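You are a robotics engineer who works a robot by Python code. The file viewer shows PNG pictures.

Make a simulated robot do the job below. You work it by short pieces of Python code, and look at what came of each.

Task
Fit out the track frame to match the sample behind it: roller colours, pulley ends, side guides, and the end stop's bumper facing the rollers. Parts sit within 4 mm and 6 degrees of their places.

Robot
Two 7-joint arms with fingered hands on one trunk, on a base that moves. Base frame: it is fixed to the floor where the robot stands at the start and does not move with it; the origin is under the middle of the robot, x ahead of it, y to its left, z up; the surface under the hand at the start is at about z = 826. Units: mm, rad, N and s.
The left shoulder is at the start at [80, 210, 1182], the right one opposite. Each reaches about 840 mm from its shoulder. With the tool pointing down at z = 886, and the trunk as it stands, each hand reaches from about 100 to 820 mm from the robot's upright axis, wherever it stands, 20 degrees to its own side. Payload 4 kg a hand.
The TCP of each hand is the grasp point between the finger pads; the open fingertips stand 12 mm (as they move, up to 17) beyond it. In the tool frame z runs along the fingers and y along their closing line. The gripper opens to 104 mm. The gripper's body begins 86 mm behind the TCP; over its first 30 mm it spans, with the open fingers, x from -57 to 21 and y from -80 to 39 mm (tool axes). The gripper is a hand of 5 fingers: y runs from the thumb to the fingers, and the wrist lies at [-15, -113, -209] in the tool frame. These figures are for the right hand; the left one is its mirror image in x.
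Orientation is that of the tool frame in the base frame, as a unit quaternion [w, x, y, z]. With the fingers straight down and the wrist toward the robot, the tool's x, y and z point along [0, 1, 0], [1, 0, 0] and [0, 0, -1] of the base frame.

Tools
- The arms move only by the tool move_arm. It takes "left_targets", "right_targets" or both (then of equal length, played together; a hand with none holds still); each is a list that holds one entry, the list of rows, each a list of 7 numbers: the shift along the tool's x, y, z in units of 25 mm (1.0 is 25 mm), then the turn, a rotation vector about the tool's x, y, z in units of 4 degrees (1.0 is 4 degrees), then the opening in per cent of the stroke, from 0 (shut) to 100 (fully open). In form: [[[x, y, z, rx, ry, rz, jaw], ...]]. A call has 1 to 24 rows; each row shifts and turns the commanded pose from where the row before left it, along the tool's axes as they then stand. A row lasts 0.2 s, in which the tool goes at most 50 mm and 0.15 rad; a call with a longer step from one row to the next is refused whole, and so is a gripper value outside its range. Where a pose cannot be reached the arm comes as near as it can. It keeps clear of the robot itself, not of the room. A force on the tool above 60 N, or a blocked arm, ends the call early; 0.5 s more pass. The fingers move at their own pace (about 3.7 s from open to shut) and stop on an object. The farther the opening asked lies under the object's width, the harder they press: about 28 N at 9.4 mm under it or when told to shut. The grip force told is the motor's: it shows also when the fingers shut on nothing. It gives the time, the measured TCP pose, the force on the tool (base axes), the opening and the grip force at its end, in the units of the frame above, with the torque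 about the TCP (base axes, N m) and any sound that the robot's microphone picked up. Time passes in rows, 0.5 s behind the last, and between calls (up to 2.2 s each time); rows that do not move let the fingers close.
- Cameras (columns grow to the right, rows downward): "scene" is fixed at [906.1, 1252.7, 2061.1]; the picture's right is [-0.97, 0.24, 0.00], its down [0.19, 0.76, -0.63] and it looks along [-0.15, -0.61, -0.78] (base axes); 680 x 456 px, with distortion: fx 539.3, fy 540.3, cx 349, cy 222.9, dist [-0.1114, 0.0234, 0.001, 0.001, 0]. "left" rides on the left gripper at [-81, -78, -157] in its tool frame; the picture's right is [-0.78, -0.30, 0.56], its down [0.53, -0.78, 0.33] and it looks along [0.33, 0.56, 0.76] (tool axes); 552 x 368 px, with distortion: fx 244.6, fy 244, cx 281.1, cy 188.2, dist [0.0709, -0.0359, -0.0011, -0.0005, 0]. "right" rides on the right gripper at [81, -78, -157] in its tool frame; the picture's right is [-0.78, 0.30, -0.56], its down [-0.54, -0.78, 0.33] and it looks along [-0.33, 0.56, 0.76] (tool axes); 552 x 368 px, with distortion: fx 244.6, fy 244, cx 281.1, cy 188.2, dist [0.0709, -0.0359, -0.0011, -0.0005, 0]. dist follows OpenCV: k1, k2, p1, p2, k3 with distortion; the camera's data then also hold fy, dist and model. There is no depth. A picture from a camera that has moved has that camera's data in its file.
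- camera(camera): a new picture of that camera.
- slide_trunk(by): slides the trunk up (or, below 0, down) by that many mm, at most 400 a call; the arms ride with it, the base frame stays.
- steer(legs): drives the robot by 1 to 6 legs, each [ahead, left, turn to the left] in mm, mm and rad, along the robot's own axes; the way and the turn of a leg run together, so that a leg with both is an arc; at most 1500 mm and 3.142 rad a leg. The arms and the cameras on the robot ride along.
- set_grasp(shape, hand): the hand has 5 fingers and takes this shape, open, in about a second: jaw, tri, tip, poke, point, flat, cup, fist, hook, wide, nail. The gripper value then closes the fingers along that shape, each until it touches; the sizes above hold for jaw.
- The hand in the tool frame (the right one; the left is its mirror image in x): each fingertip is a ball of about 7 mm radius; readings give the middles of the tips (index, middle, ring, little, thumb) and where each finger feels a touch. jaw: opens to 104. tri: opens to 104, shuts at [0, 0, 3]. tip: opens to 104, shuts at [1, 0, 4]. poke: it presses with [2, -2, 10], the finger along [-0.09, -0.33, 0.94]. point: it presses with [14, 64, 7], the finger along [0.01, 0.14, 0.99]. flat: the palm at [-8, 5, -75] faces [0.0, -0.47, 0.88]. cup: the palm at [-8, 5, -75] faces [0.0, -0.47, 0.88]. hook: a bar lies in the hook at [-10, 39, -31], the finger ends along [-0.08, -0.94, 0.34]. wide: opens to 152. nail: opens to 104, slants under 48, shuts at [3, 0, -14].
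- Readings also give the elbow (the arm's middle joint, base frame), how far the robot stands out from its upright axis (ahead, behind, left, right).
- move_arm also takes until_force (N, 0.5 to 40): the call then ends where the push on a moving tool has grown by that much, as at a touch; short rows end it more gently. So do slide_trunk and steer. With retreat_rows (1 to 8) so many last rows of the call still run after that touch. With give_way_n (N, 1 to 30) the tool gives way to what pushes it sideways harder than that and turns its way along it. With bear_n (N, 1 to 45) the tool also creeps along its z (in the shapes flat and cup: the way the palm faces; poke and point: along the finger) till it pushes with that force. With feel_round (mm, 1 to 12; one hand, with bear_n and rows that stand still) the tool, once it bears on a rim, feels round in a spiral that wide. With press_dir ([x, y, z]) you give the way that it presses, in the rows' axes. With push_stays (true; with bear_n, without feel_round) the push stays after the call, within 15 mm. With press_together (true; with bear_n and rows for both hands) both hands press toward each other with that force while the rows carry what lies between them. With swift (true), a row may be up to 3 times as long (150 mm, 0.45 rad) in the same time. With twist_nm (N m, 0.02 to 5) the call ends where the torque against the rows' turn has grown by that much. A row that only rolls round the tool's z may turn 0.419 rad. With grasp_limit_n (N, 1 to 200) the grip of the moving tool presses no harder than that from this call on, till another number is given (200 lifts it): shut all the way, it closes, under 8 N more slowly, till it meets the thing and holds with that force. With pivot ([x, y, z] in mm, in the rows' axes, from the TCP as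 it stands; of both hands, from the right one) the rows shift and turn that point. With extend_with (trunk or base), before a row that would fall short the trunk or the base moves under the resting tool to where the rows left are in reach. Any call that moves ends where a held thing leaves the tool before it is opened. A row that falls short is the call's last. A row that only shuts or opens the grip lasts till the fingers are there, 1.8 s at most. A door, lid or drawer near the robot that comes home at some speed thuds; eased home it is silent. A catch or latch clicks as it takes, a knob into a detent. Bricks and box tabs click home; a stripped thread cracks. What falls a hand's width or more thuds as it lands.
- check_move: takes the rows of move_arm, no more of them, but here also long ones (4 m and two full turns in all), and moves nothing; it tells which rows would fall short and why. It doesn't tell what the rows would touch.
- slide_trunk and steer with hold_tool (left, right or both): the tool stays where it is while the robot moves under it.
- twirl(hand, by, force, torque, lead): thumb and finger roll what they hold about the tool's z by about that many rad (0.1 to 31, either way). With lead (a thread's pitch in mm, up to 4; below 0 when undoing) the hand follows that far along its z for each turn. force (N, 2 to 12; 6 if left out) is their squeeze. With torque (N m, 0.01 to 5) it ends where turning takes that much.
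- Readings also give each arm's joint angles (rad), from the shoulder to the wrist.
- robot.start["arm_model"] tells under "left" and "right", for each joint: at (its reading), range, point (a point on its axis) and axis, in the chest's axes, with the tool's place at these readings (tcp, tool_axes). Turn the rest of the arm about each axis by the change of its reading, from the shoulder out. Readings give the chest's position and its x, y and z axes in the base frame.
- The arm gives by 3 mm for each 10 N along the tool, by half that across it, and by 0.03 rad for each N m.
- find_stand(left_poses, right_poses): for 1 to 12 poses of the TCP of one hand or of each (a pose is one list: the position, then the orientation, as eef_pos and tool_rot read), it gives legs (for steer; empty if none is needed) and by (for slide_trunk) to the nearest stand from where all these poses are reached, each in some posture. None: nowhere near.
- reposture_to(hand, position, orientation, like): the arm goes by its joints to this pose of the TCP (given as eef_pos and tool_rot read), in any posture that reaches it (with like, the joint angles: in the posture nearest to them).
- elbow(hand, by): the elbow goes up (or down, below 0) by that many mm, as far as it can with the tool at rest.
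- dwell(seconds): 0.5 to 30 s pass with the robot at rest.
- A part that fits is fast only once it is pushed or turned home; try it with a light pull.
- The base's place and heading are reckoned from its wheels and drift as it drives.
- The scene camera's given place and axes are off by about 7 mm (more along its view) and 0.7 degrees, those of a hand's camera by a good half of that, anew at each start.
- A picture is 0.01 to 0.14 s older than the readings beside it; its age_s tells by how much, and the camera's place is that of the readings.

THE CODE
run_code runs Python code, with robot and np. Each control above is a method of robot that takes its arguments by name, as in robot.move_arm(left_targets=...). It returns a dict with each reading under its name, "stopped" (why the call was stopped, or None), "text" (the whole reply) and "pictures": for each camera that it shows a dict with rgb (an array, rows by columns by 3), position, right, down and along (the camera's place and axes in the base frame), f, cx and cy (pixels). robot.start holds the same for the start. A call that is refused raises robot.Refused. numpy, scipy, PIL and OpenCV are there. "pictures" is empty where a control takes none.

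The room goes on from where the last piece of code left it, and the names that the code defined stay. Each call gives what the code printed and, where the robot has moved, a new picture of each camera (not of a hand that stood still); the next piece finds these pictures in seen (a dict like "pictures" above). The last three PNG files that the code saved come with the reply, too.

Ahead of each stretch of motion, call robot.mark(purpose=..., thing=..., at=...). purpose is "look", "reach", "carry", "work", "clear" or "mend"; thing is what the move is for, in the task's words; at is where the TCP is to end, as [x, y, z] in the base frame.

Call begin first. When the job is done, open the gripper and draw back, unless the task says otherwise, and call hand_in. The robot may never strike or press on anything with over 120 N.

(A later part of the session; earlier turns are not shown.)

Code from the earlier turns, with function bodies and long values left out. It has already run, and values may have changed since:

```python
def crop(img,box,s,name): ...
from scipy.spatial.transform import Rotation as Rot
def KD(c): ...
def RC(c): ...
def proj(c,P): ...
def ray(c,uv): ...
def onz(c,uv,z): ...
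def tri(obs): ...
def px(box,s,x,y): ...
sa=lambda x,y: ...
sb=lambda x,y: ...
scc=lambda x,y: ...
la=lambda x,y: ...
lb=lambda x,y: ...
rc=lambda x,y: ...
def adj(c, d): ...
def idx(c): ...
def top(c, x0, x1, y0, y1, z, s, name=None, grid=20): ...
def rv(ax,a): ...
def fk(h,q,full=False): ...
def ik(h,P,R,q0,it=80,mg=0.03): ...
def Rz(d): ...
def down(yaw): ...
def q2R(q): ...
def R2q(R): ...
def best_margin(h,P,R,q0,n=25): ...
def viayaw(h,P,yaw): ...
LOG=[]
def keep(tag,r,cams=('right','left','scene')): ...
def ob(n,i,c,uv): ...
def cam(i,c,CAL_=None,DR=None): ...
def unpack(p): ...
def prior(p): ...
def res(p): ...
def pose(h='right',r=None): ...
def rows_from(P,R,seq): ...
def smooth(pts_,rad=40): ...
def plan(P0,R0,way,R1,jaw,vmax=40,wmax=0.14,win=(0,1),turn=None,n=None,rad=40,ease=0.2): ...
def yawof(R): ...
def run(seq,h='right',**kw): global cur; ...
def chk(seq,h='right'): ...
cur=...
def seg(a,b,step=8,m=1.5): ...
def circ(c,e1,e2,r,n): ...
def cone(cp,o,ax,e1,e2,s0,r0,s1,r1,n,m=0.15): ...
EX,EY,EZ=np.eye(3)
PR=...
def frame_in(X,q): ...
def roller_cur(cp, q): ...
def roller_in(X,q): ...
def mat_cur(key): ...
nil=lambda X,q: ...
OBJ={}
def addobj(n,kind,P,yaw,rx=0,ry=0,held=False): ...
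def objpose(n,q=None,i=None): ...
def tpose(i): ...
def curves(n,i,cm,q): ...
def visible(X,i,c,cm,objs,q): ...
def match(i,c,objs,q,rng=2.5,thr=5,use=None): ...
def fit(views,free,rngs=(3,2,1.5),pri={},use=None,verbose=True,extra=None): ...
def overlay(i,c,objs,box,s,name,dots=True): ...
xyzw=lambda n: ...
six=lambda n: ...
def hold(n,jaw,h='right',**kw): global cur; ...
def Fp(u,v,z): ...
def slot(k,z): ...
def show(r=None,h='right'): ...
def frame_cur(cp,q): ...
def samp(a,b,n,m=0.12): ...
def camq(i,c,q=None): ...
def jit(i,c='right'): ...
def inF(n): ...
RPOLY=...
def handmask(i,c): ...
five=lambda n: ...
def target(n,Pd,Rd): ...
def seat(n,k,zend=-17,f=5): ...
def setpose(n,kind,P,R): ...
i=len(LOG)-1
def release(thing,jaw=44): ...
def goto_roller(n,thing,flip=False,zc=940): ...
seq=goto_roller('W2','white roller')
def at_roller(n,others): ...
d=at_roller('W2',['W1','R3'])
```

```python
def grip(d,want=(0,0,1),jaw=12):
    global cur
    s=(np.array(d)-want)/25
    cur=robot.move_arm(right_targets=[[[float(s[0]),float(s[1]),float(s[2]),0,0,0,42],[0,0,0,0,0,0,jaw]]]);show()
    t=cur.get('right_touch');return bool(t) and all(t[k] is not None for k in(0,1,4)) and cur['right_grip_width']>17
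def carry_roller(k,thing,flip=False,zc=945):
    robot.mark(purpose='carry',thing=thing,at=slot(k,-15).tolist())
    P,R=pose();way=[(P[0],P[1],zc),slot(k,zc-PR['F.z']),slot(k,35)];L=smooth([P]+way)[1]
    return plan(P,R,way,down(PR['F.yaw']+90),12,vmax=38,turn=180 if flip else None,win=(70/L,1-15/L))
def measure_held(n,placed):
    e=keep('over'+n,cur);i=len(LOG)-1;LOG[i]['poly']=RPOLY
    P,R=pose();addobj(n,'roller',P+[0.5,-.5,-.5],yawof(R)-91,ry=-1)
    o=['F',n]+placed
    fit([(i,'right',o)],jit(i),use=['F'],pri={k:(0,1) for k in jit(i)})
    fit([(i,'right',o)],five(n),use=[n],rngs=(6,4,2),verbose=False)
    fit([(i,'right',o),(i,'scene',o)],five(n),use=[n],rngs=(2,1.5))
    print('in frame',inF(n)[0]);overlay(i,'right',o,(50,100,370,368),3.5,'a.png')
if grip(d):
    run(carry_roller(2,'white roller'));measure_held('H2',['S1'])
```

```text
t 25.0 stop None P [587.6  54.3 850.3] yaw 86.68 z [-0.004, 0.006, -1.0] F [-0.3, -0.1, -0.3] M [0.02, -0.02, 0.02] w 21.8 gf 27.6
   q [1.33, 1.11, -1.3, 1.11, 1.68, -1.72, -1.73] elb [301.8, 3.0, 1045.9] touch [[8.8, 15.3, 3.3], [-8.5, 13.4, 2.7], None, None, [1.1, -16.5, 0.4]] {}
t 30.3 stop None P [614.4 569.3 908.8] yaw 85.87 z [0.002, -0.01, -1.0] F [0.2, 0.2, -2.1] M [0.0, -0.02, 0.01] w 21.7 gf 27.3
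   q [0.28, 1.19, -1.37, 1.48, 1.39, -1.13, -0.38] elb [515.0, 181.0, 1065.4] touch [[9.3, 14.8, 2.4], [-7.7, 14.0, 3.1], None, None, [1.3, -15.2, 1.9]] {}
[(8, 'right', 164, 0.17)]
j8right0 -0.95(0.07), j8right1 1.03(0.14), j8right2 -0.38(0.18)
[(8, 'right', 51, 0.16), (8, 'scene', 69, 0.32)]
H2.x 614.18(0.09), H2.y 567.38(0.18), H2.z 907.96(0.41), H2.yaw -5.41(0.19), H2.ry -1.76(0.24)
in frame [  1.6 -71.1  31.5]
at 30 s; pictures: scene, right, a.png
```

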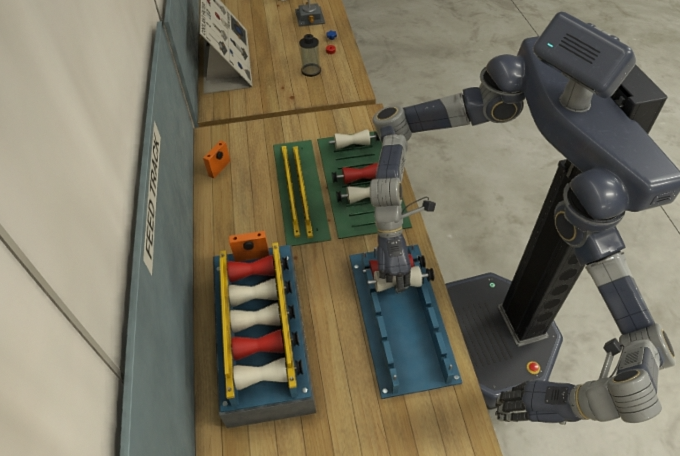

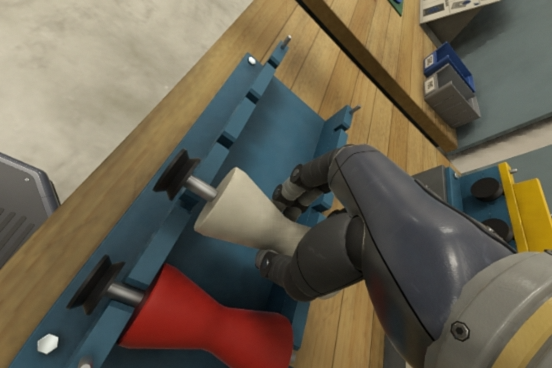

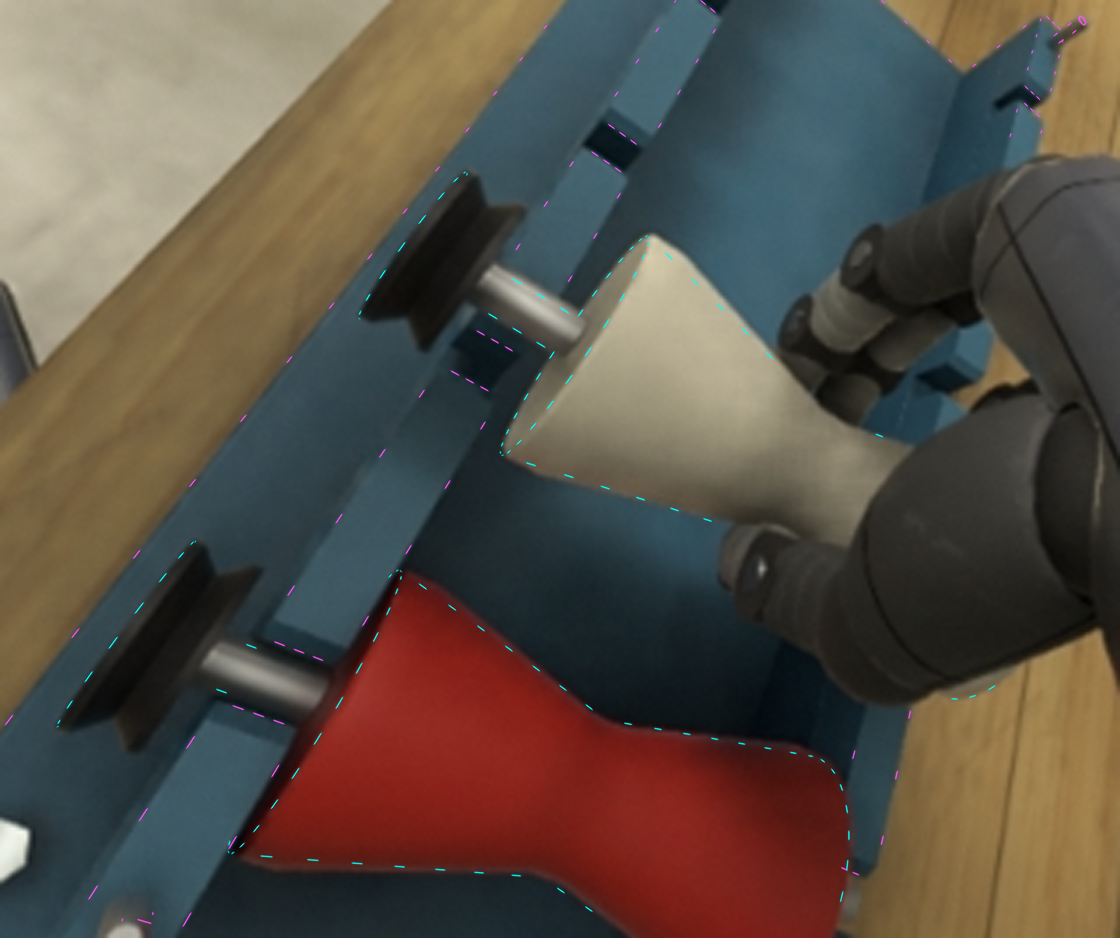

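```python
def check_seat(n,placed):
    e=keep('seat'+n,cur);i=len(LOG)-1;LOG[i]['poly']=RPOLY
    o=['F',n+'s']+placed
    fit([(i,'right',o)],five(n+'s')+jit(i),use=['F',n+'s'],pri={k:(0,1) for k in jit(i)});p=inF(n+'s')[0];print('seated at',p)
    overlay(i,'right',o,(50,100,370,368),3.5,'a.png');return p
seat('H2',2,zend=-17.5);p=check_seat('H2',['S1'])
```

```text
t 33.9 stop stopped in row 14 (right hand): the force on the tool changed by as much as was asked; the commanded pose now lies on the row's line, as far along as the tool got P [612.  570.8 862.4] yaw 87.83 z [-0.032, -0.007, -0.999] F [-0.4, -0.4, -0.2] M [0.0, -0.01, -0.02] w 21.2 gf 27.3
   q [0.27, 1.1, -1.41, 1.4, 1.4, -1.07, -0.5] elb [505.3, 184.0, 1043.2] touch [[10.0, 16.1, 2.9], [-10.3, 14.6, 3.1], None, None, [0.3, -16.2, 1.6]] {'stopped in row 14 (right hand)': "the force on the tool changed by as much as was asked; the commanded pose now lies on the row's line, as far along as the tool got"}
pred [ -0.9 -69.7 -14.9]
[(9, 'right', 209, 0.16)]
H2s.x 612.22(0.13), H2s.y 568.67(0.23), H2s.z 862.63(0.55), H2s.yaw -3.52(0.20), H2s.ry -0.52(0.37), j9right0 0.18(0.06), j9right1 0.82(0.09), j9right2 1.54(0.12)
seated at [ -0.5 -69.9 -13.8]
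at 34 s; pictures: scene, right, a.png
```

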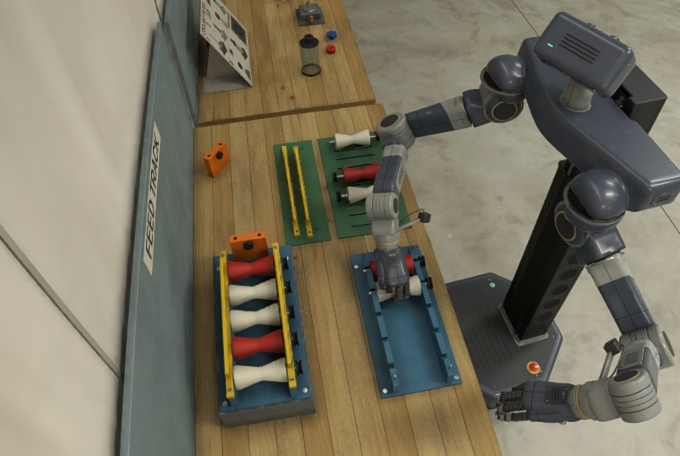

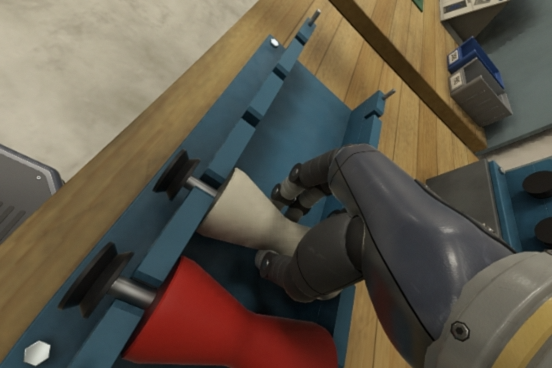

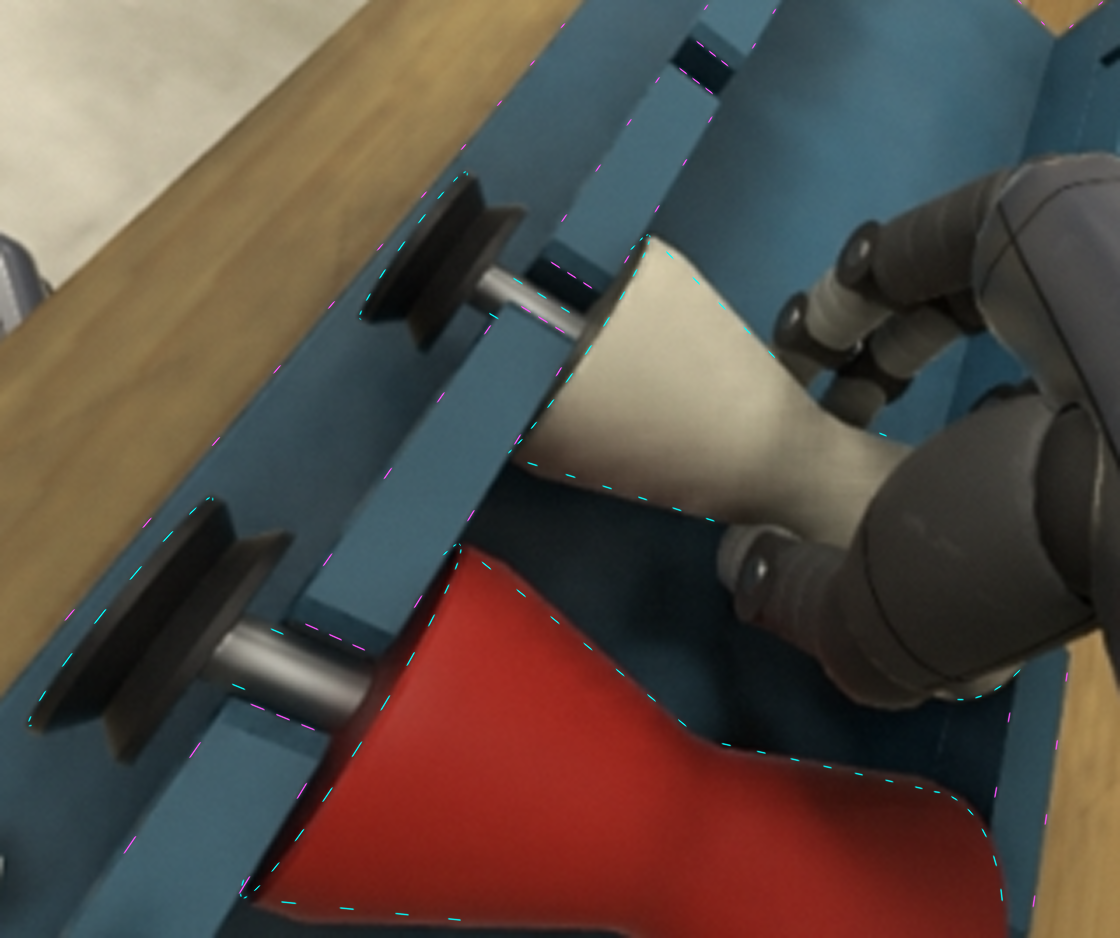

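```python
addobj('S2','roller',slot(2,-14),PR['F.yaw'])
def ok(seq,h='right'):
    st=int(np.ceil(len(seq)/24));s2=seq[::-1][::st][::-1]
    t=robot.check_move(**{h+'_targets':[rows_from(*pose(h),s2)]})['text']
    if 'every row is in reach' not in t:print(t);return False
    return True
release('white roller',42)
seq=goto_roller('W1','white roller')
if ok(seq):
    run(seq);d=at_roller('W1',['R3'])
```

```text
t 35.4 stop None P [611.9 570.5 861.8] yaw 87.83 z [-0.034, -0.007, -0.999] F [-0.07, 0.13, 0.19] M [0.0, -0.03, 0.02] w 42.6 gf 0.0
   q [0.27, 1.1, -1.41, 1.4, 1.4, -1.08, -0.5] elb [508.2, 181.8, 1045.1] touch None {}
t 41.1 stop None P [584.  -26.  848.1] yaw 86.45 z [0.002, 0.004, -1.0] F [-0.4, 0.2, 1.0] M [0.02, -0.02, -0.03] w 46.2 gf 0.0
   q [1.26, 1.21, -1.26, 0.75, 1.68, -1.8, -2.0] elb [325.4, -0.7, 1068.0] touch None {}
[(10, 'right', 112, 0.38)]
W1.x 582.61(0.09), W1.y -25.80(0.33), W1.z 848.31(0.49), W1.yaw -3.37(0.28), R3.x 593.19(0.24), R3.y 132.99(0.76), R3.z 848.43(0.45), R3.yaw 176.26(0.29)
shift [-1.1 -0.7 -0.5] in tool [ 1.4  0.1 -0.2]
at 41 s; pictures: scene, right, a.png
```

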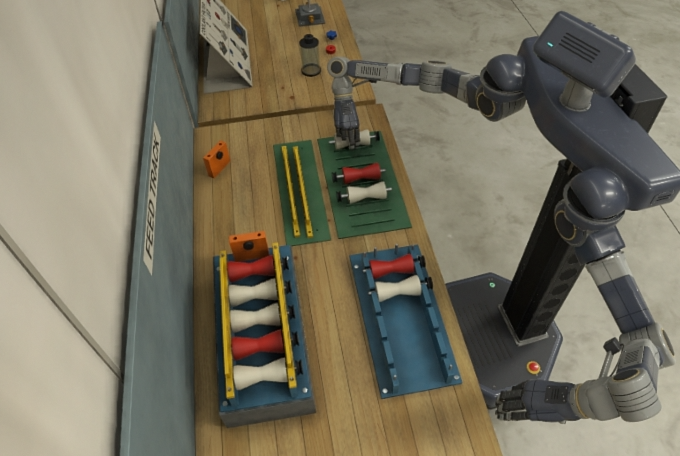

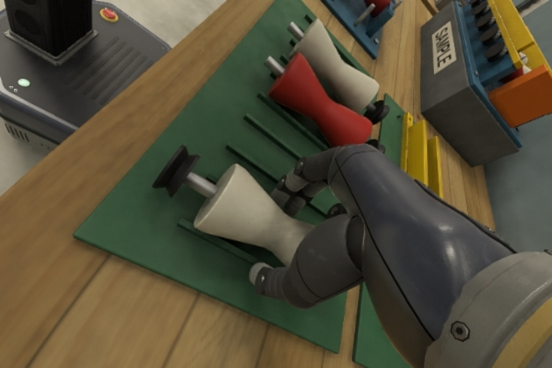

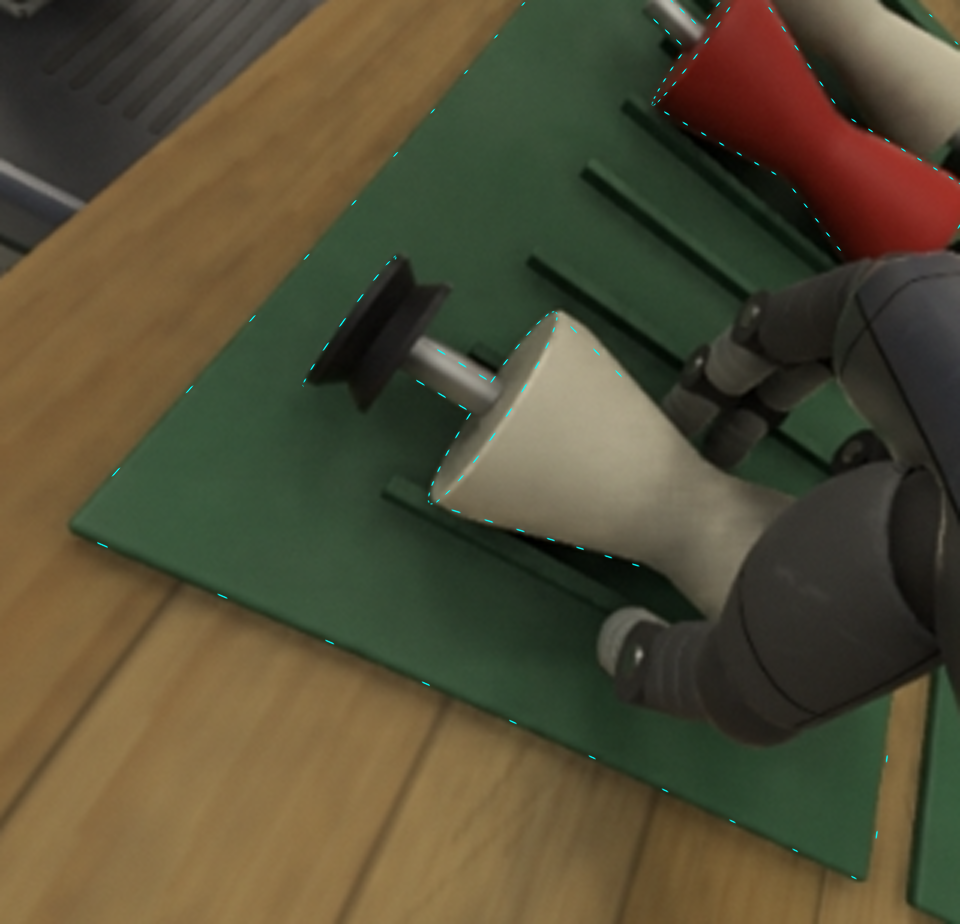

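```python
def carry_roller(k,thing,flip=False,zc=945):
    robot.mark(purpose='carry',thing=thing,at=slot(k,-14).tolist())
    P,R=pose();way=[(P[0],P[1],zc),slot(k,zc-PR['F.z']),slot(k,36)];L=smooth([P]+way)[1]
    R1=rv(EY,np.radians(0 if flip else 1.8))@down(PR['F.yaw']+91.5)
    return plan(P,R,way,R1,12,vmax=40,turn=180 if flip else None,win=(70/L,1-15/L))
def measure_held(n,placed):
    e=keep('over'+n,cur);i=len(LOG)-1;LOG[i]['poly']=RPOLY
    P,R=pose();addobj(n,'roller',P+[0.5,-1,-.5],yawof(R)-91.5,ry=0)
    o=['F',n]+placed
    fit([(i,'right',o)],jit(i),use=['F'],pri={k:(0,1) for k in jit(i)})
    fit([(i,'right',o)],five(n),use=[n],rngs=(6,4,2),verbose=False)
    fit([(i,'right',o),(i,'scene',o)],five(n),use=[n],rngs=(2,1.5))
    print('in frame',inF(n)[0]);overlay(i,'right',o,(50,100,370,368),3.5,'a.png')
if grip(d,want=(0.3,0,0.3)):
    seq=carry_roller(3,'white roller')
    if ok(seq): run(seq);measure_held('H1',['S1','S2'])
```

```text
t 42.5 stop None P [584.5 -24.9 848.7] yaw 86.45 z [0.002, 0.004, -1.0] F [0.3, -0.1, -0.4] M [0.01, -0.02, 0.0] w 24.2 gf 27.8
   q [1.27, 1.2, -1.26, 0.76, 1.68, -1.8, -2.0] elb [320.8, -3.9, 1070.9] touch [[9.1, 16.0, 2.7], [-10.1, 15.1, 2.6], None, None, [1.1, -14.1, 1.6]] {}
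t 49.2 stop None P [618.2 637.  912.3] yaw 87.60 z [-0.026, -0.001, -1.0] F [0.3, -0.5, -2.5] M [0.0, 0.01, -0.02] w 23.7 gf 28.2
   q [0.06, 1.26, -1.37, 1.28, 1.47, -1.07, -0.39] elb [535.8, 235.3, 1087.7] touch [[8.3, 15.9, 2.7], [-9.2, 16.3, 2.5], None, None, [-0.1, -14.7, 1.3]] {}
[(11, 'right', 112, 0.29)]
j11right0 0.19(0.09), j11right1 -0.41(0.14), j11right2 1.18(0.24)
[(11, 'right', 52, 0.17), (11, 'scene', 67, 0.32)]
H1.x 617.33(0.08), H1.y 635.28(0.21), H1.z 913.26(0.43), H1.yaw -2.34(0.20), H1.ry -0.16(0.23)
in frame [ 0.3 -3.1 36.8]
at 49 s; pictures: scene, right, a.png
```

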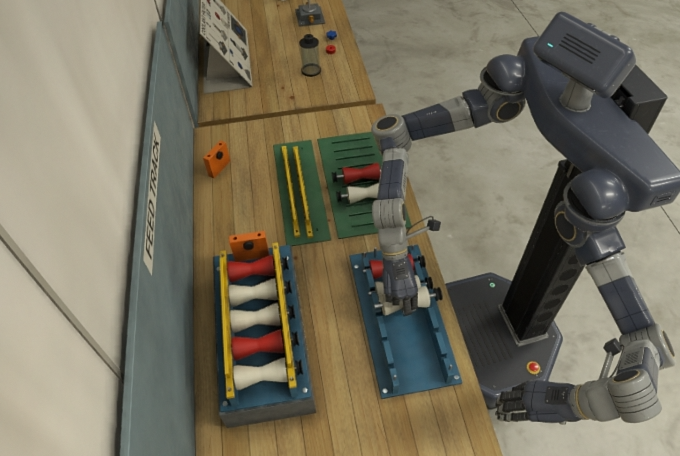

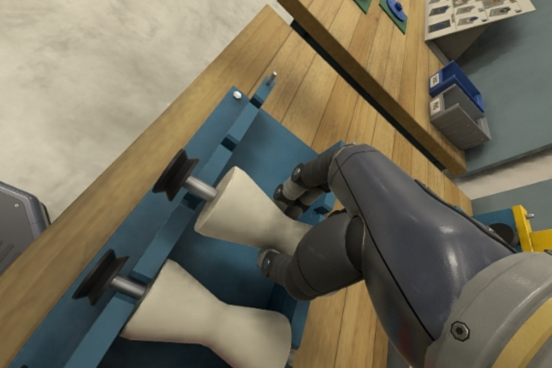

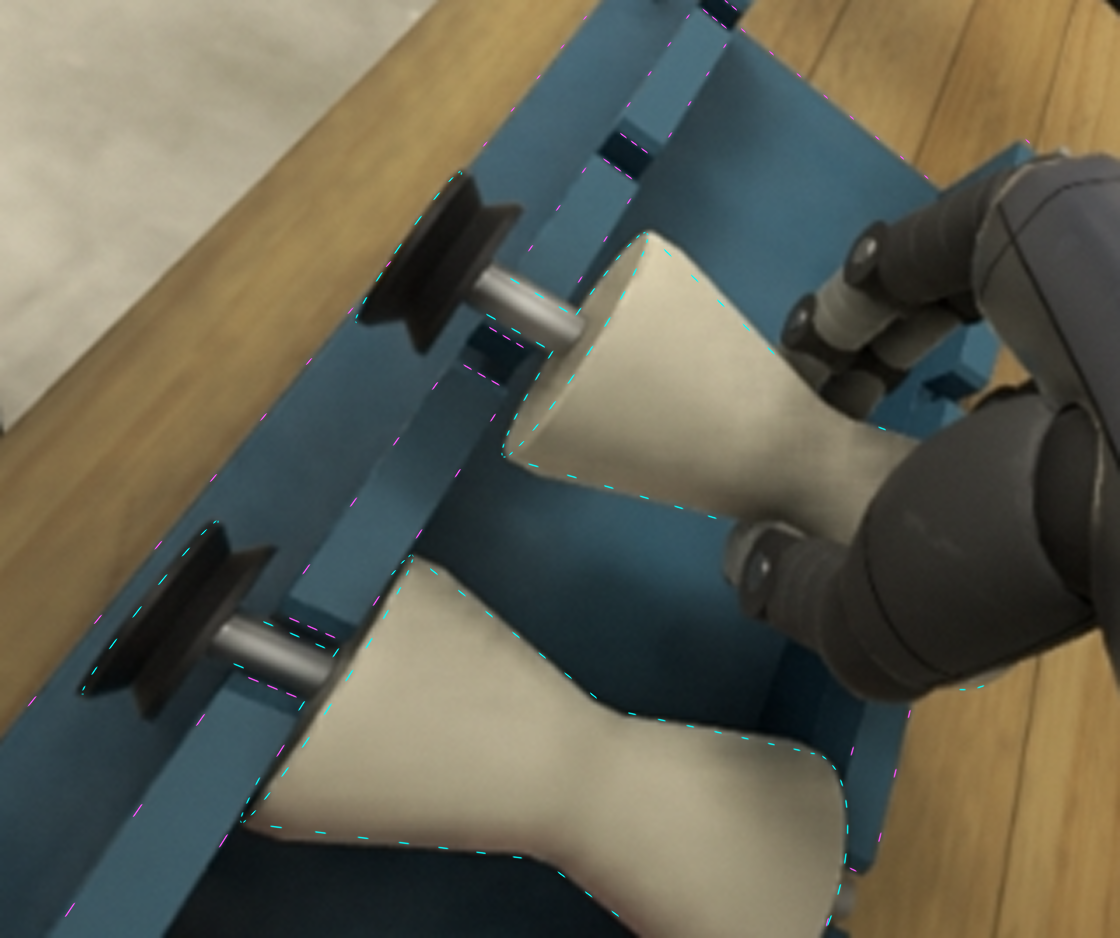

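```python
seat('H1',3,zend=-17);p=check_seat('H1',['S1','S2'])
```

```text
t 52.4 stop None P [618.3 640.1 860. ] yaw 86.11 z [-0.03, -0.003, -1.0] F [0.2, -2.9, -0.8] M [-0.01, -0.04, -0.04] w 23.3 gf 27.9
   q [0.04, 1.18, -1.42, 1.23, 1.42, -0.97, -0.41] elb [531.3, 241.7, 1065.2] touch [[9.7, 15.6, 2.5], [-10.0, 16.1, 0.6], None, None, [-0.3, -15.1, 1.0]] {}
pred [  0.2   0.  -15.5]
[(12, 'right', 170, 0.2)]
H1s.x 616.53(0.14), H1s.y 638.71(0.23), H1s.z 862.05(0.64), H1s.yaw -3.96(0.20), H1s.ry -0.27(0.39), j12right0 -1.45(0.07), j12right1 -0.33(0.10), j12right2 0.02(0.14)
seated at [ -0.7   0.3 -14.4]
at 52 s; pictures: scene, right, a.png
```

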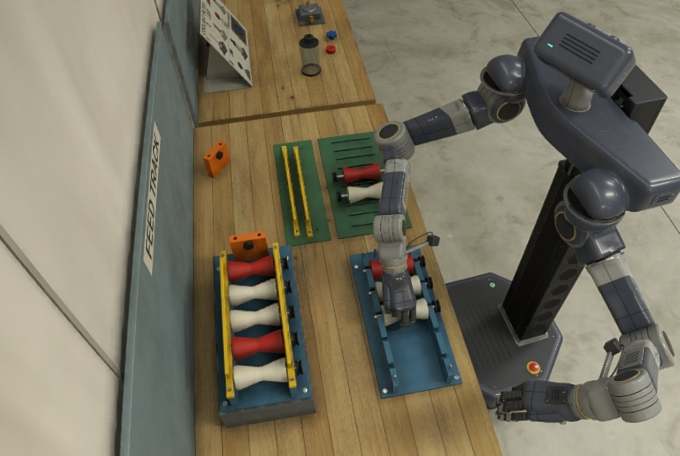

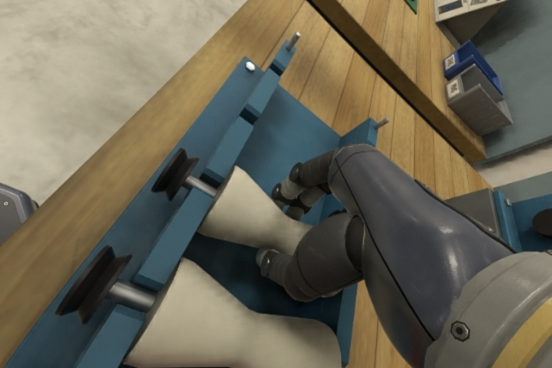

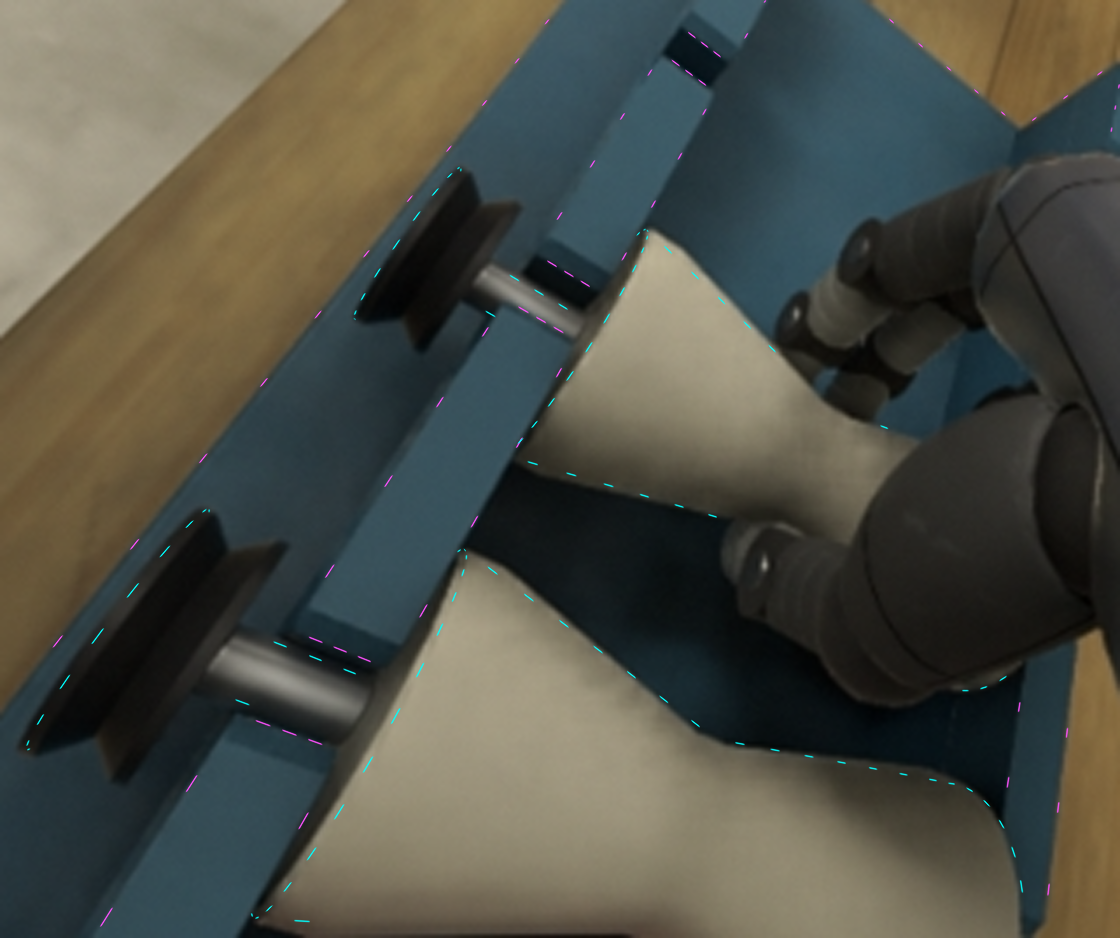

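```python
addobj('S3','roller',slot(3,-14),PR['F.yaw'])
release('white roller',42)
PR.update({'R3.x':594.0,'R3.y':133.4})
seq=goto_roller('R3','red roller',flip=True,zc=950)
if ok(seq):
    run(seq);d=at_roller('R3',['W4'])
```

```text
t 53.9 stop None P [616.8 639.9 859.7] yaw 86.22 z [-0.03, -0.005, -1.0] F [0.08, -0.36, 0.12] M [-0.01, 0.01, -0.04] w 44.5 gf 0.0
   q [0.04, 1.18, -1.42, 1.22, 1.42, -0.97, -0.41] elb [529.3, 243.5, 1061.8] touch None {}
t 61.6 stop None P [595.1 132.4 848.1] yaw -93.67 z [-0.004, 0.006, -1.0] F [-0.4, -0.2, 0.0] M [0.01, 0.0, -0.01] w 48.4 gf 0.1
   q [0.92, 1.52, -1.99, 1.74, 1.08, -1.7, 2.56] elb [420.6, 19.5, 1174.3] touch None {}
[(13, 'right', 93, 0.18)]
R3.x 594.84(0.10), R3.y 134.91(0.32), R3.z 848.26(0.46), R3.yaw 176.10(0.24), W4.x 600.06(0.07), W4.y 215.22(0.14), W4.z 848.87(0.37), W4.yaw 175.99(0.13)
shift [ 0.8  1.5 -0.2] in tool [-0.4 -2.5 -0.1]
at 62 s; pictures: scene, right, a.png
```

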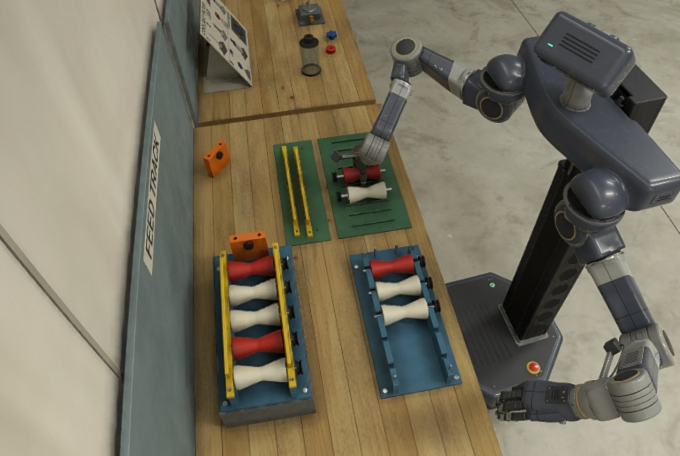

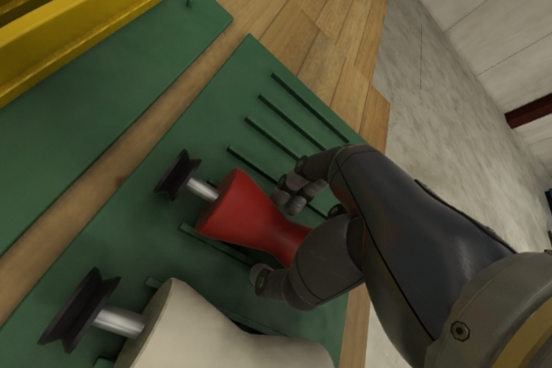

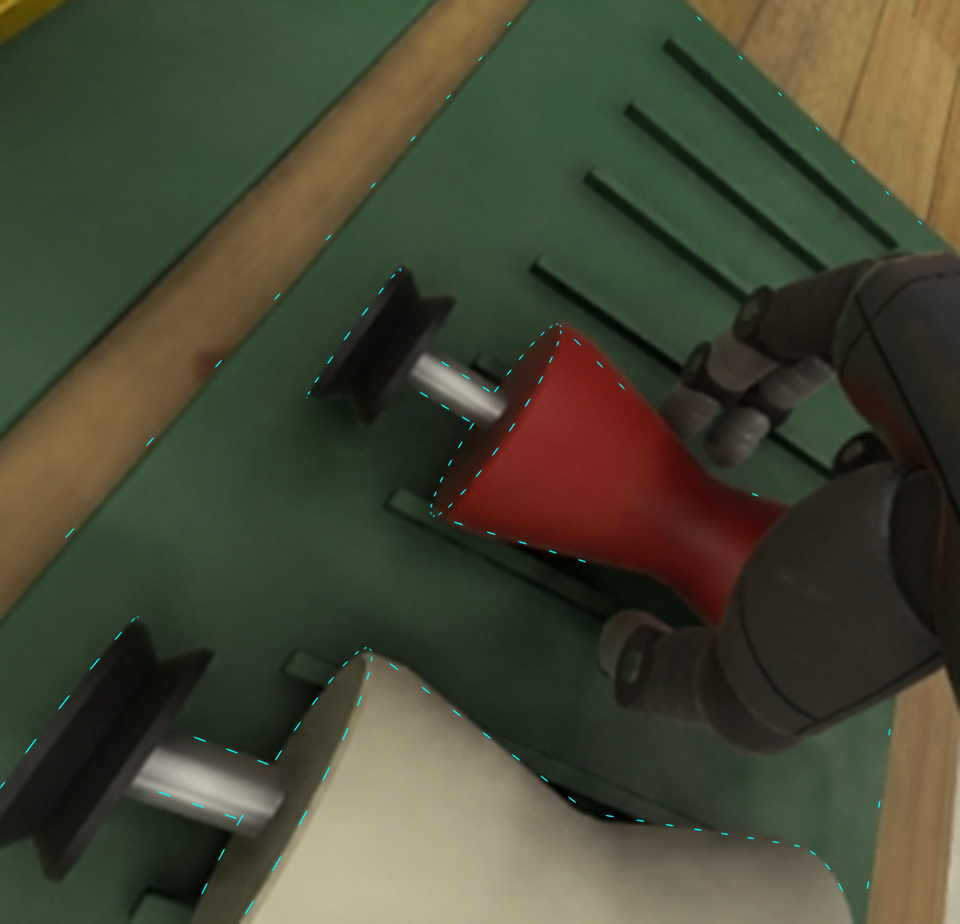

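```python
def carry_roller(k,thing,flip=False,zc=950):
    robot.mark(purpose='carry',thing=thing,at=slot(k,-14).tolist())
    P,R=pose();way=[(P[0],P[1],zc),slot(k,zc-PR['F.z'])+[0,1.5,0],slot(k,36)+[0,1.5,0]];L=smooth([P]+way)[1]
    R1=rv(EY,np.radians(1.8))@down(PR['F.yaw']+91)
    return plan(P,R,way,R1,12,vmax=40,turn=180 if flip else None,win=(75/L,1-25/L))
if grip(d,want=(0,-.8,0.3)):
    seq=carry_roller(4,'red roller',flip=True)
    if ok(seq): run(seq);measure_held('H3',['S2','S3'])
```

```text
t 63.2 stop None P [594.5 132.8 848.3] yaw -93.67 z [-0.004, 0.006, -1.0] F [0.3, 0.7, 0.5] M [0.0, -0.01, 0.0] w 24.5 gf 27.8
   q [0.92, 1.52, -1.99, 1.74, 1.08, -1.7, 2.56] elb [424.9, 21.6, 1174.4] touch [[10.0, 17.2, 3.0], [-9.3, 16.2, 1.8], None, None, [2.1, -14.6, 0.9]] {}
t 70.6 stop None P [623.  712.9 911.2] yaw 87.37 z [-0.026, -0.001, -1.0] F [-1.2, -0.5, -2.5] M [-0.02, 0.02, -0.03] w 23.6 gf 27.9
   q [-0.19, 1.44, -1.57, 1.01, 1.72, -0.9, -0.4] elb [546.5, 310.0, 1140.0] touch [[8.1, 16.2, 3.8], [-9.6, 14.9, 1.2], None, None, [0.8, -13.3, 0.9]] {}
[(14, 'right', 90, 0.15)]
j14right0 -0.54(0.08), j14right1 -0.45(0.15), j14right2 0.47(0.26)
[(14, 'right', 55, 0.19), (14, 'scene', 64, 0.39)]
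H3.x 621.73(0.09), H3.y 711.66(0.18), H3.z 911.66(0.41), H3.yaw -5.84(0.17), H3.ry 0.26(0.26)
in frame [-0.2 73.4 35.2]
at 71 s; pictures: scene, right, a.png
```

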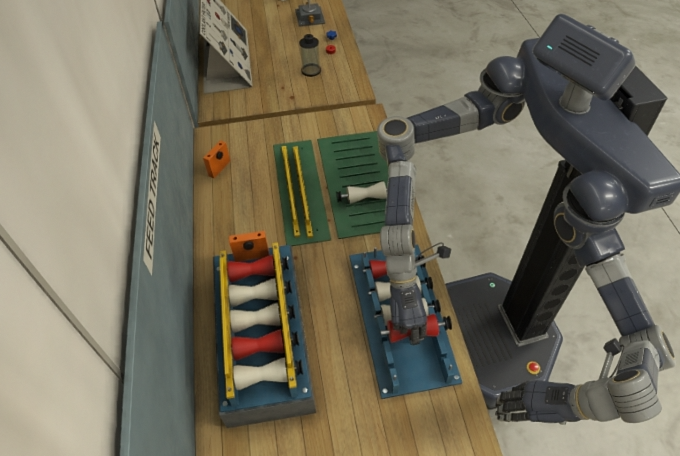

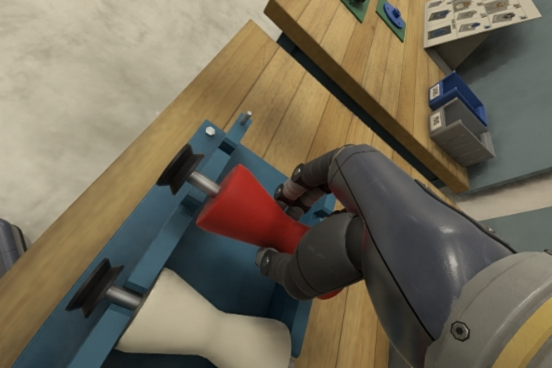

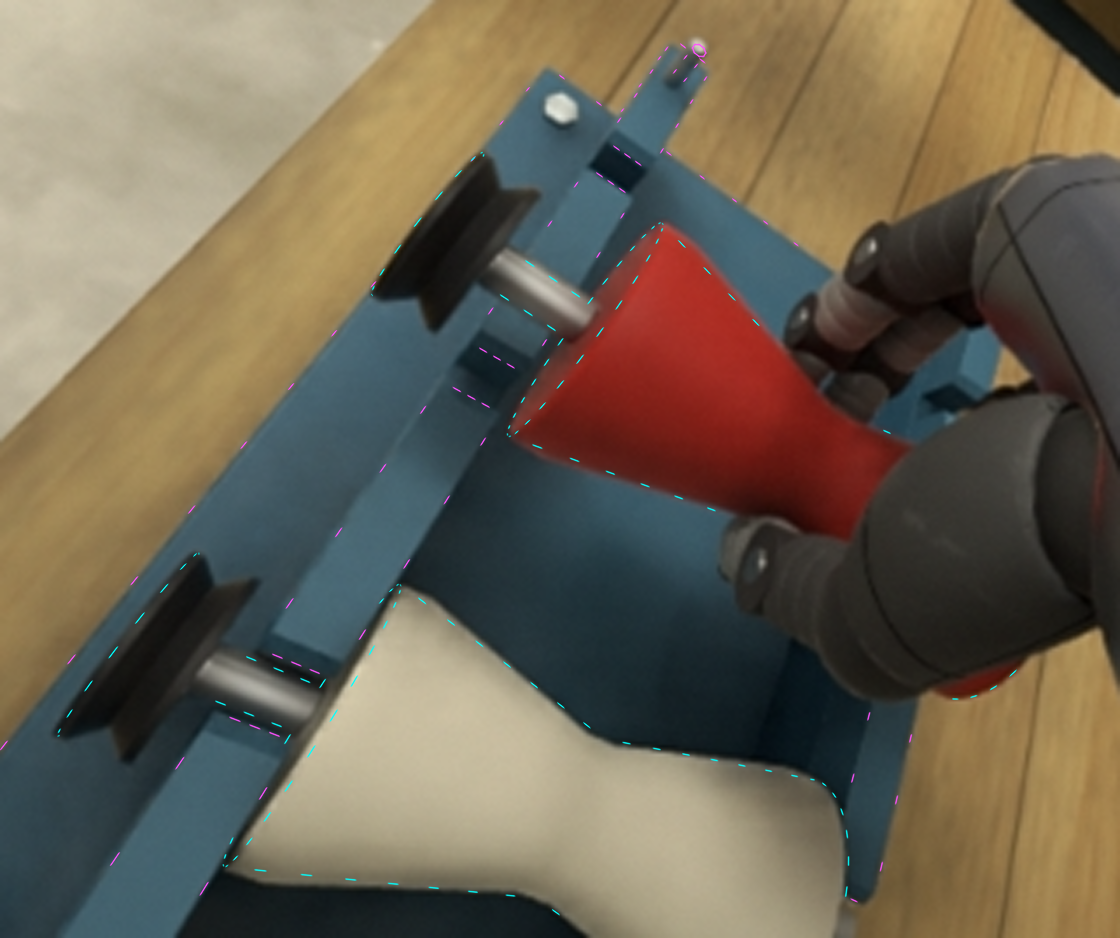

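```python
seat('H3',4,zend=-17);p=check_seat('H3',['S2','S3'])
```

```text
t 73.7 stop None P [623.3 709.8 859.9] yaw 89.32 z [-0.028, -0.006, -1.0] F [-0.5, -1.5, 0.1] M [-0.05, 0.0, -0.08] w 23.4 gf 28.6
   q [-0.2, 1.33, -1.56, 0.94, 1.7, -0.87, -0.51] elb [543.4, 311.8, 1108.1] touch [[8.7, 16.3, 2.3], [-10.5, 14.4, 1.0], None, None, [-0.4, -13.9, 0.4]] {}
pred [  0.4  70.3 -16.1]
[(15, 'right', 132, 0.15)]
H3s.x 619.67(0.17), H3s.y 705.88(0.22), H3s.z 866.58(0.48), H3s.yaw -2.01(0.19), H3s.ry 3.23(0.33), j15right0 -1.50(0.06), j15right1 -1.49(0.10), j15right2 1.16(0.17)
seated at [-1.9 67.5 -9.9]
at 74 s; pictures: scene, right, a.png
```

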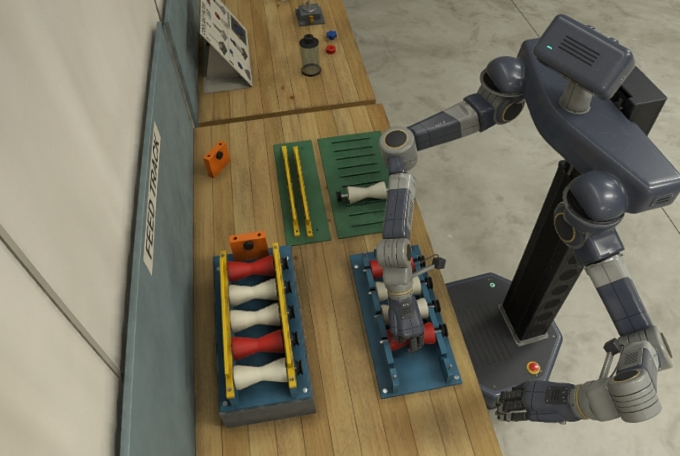

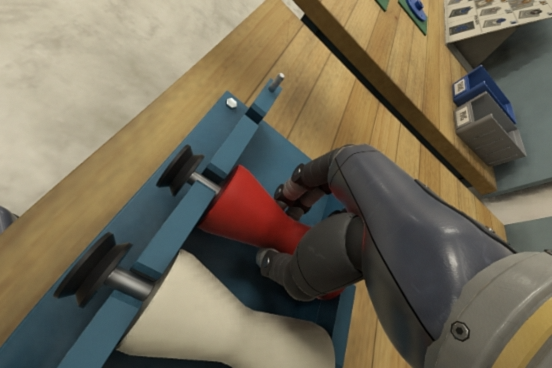

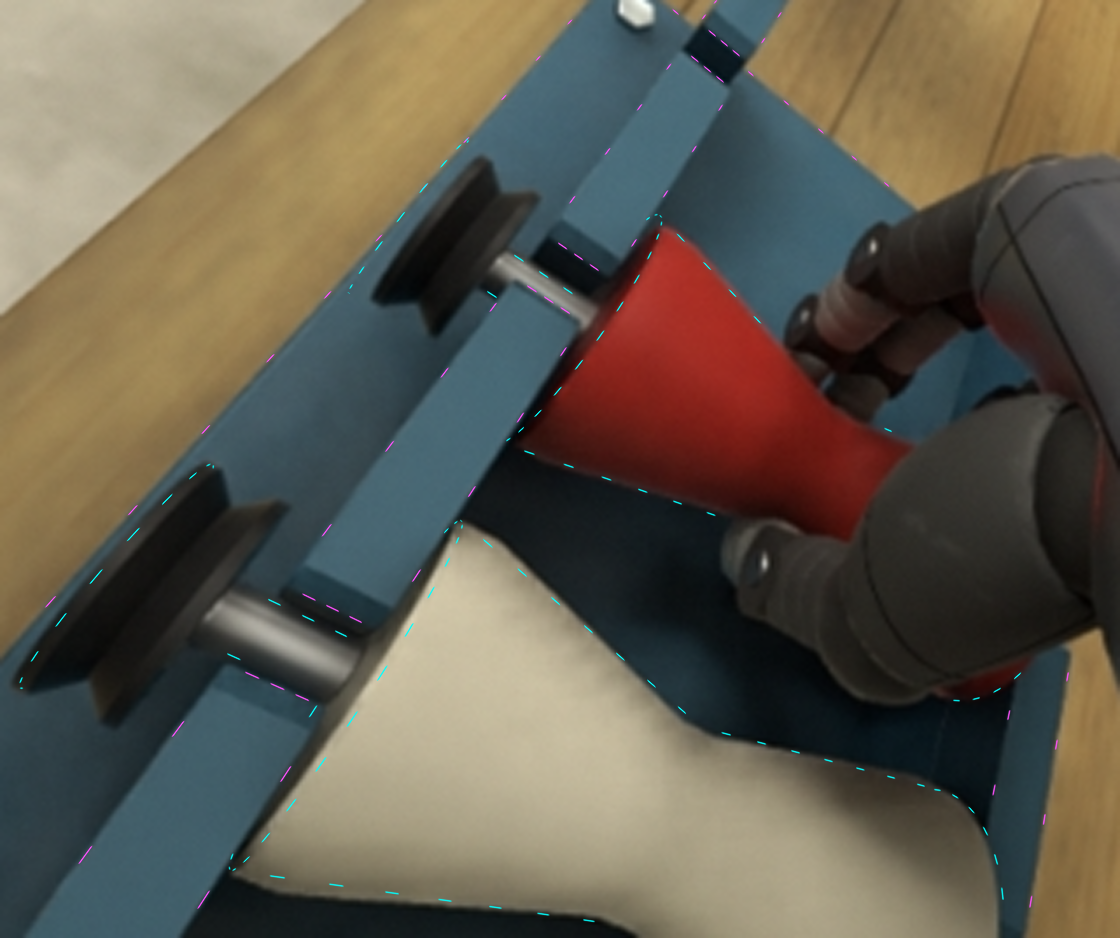

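```python
i=len(LOG)-1
addobj('H3s','roller',slot(4,-14),PR['F.yaw'])
fit([(i,'right',['F','H3s','S3'])],five('H3s'),use=['H3s']);p=inF('H3s')[0];print(p)
if p[2]<-12.5:
    addobj('S4','roller',slot(4,-14),PR['F.yaw'])
    release('red roller',42)
    PR.update({'W4.x':599.6,'W4.y':214.8})
    seq=goto_roller('W4','white roller',flip=True,zc=950)
    if ok(seq):
        run(seq);d=at_roller('W4',[])
```

```text
[(15, 'right', 49, 0.19)]
H3s.x 622.51(0.11), H3s.y 708.12(0.19), H3s.z 861.98(0.47), H3s.yaw -3.62(0.19), H3s.ry -0.17(0.31)
[  0.8  69.9 -14.5]
t 75.2 stop None P [622.4 708.8 858.6] yaw 89.32 z [-0.028, -0.006, -1.0] F [-0.18, -0.19, -0.48] M [0.01, 0.01, 0.02] w 44.8 gf 0.1
   q [-0.2, 1.34, -1.58, 0.94, 1.72, -0.86, -0.52] elb [541.8, 312.7, 1111.3] touch None {}
t 83.0 stop None P [600.9 214.2 849.4] yaw -93.67 z [-0.002, 0.002, -1.0] F [-0.4, 0.2, 0.0] M [0.01, 0.02, 0.0] w 47.6 gf 0.1
   q [0.64, 1.61, -2.05, 1.72, 1.29, -1.69, 2.78] elb [488.4, 78.6, 1196.2] touch None {}
[(16, 'right', 46, 0.21)]
W4.x 600.86(0.10), W4.y 215.37(0.42), W4.z 849.20(0.49), W4.yaw 176.03(0.30)
shift [1.3 0.6 0.3] in tool [-0.1 -1.2  0.2]
at 83 s; pictures: scene, right, a.png
```

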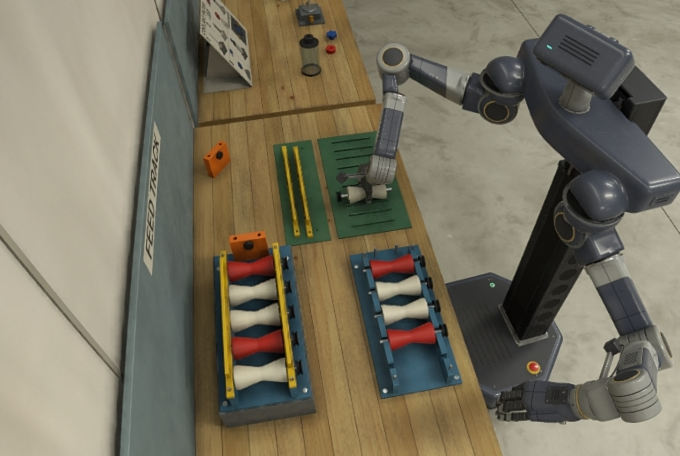

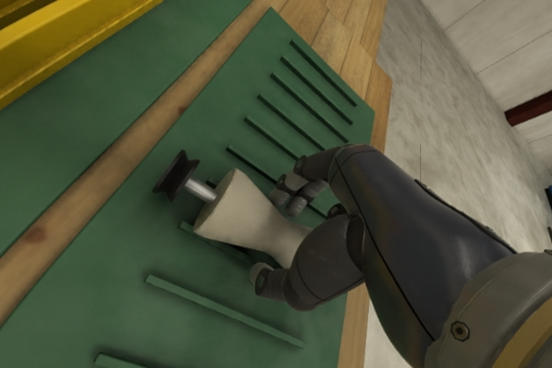

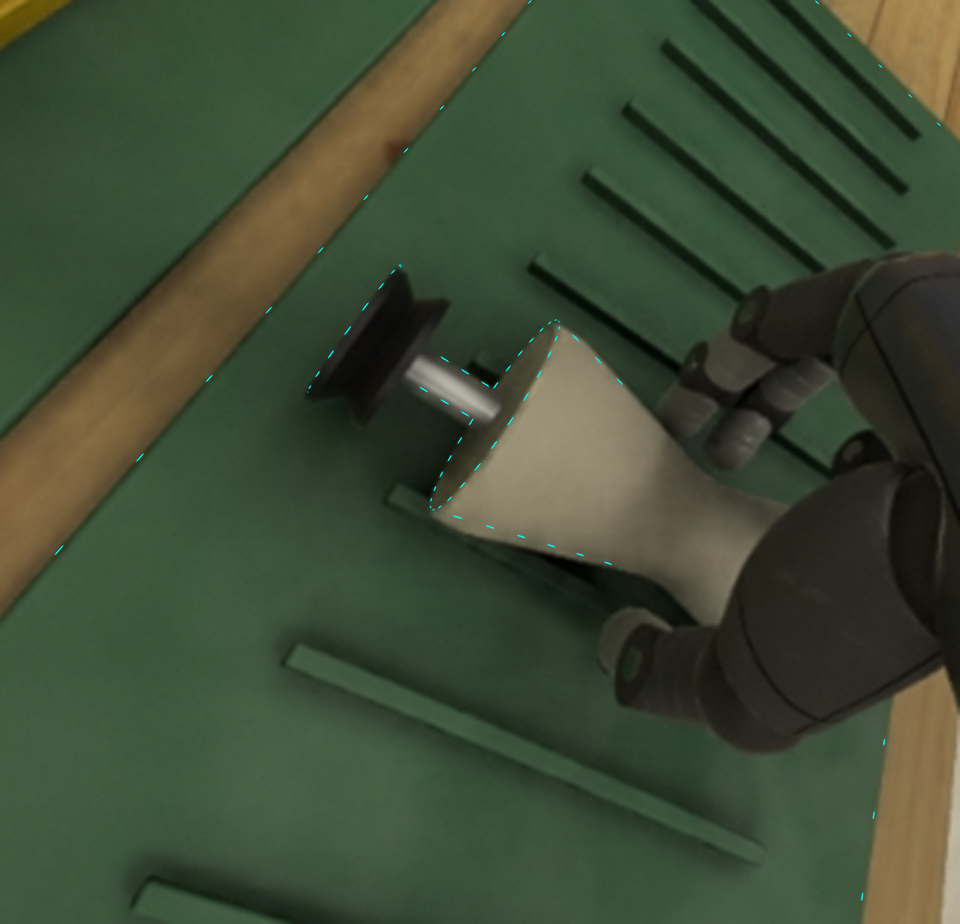

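```python
if grip(d,want=(0.6,-.8,0.3)):
    seq=carry_roller(5,'white roller',flip=True)
    if ok(seq+[(slot(5,-19),seq[-1][1],12)]): run(seq);measure_held('H4',['S3','S4'])
```

```text
t 84.7 stop None P [599.  215.3 850.3] yaw -93.67 z [-0.002, 0.002, -1.0] F [0.5, 0.5, -0.5] M [0.02, 0.0, 0.01] w 24.5 gf 28.2
   q [0.64, 1.61, -2.04, 1.72, 1.3, -1.7, 2.78] elb [484.1, 79.8, 1197.3] touch [[10.1, 16.3, 3.0], [-8.7, 17.1, 3.5], None, None, [1.4, -14.3, 0.4]] {}
t 92.4 stop None P [627.4 777.6 913.5] yaw 87.60 z [-0.024, -0.001, -1.0] F [0.5, -0.1, -1.6] M [0.02, -0.03, -0.01] w 24.3 gf 28.0
   q [-0.44, 1.45, -1.52, 0.67, 1.77, -0.94, -0.5] elb [529.3, 384.1, 1139.9] touch [[9.9, 17.3, 3.1], [-9.2, 15.8, 2.8], None, None, [1.5, -14.5, 0.5]] {}
[(17, 'right', 66, 0.19)]
j17right0 -0.54(0.09), j17right1 -0.34(0.14), j17right2 0.04(0.31)
[(17, 'right', 55, 0.35), (17, 'scene', 52, 0.44)]
H4.x 626.75(0.12), H4.y 776.32(0.31), H4.z 920.66(0.51), H4.yaw -6.38(0.27), H4.ry -6.33(0.32)
in frame [  0.7 138.2  44.2]
at 92 s; pictures: scene, right, a.png
```

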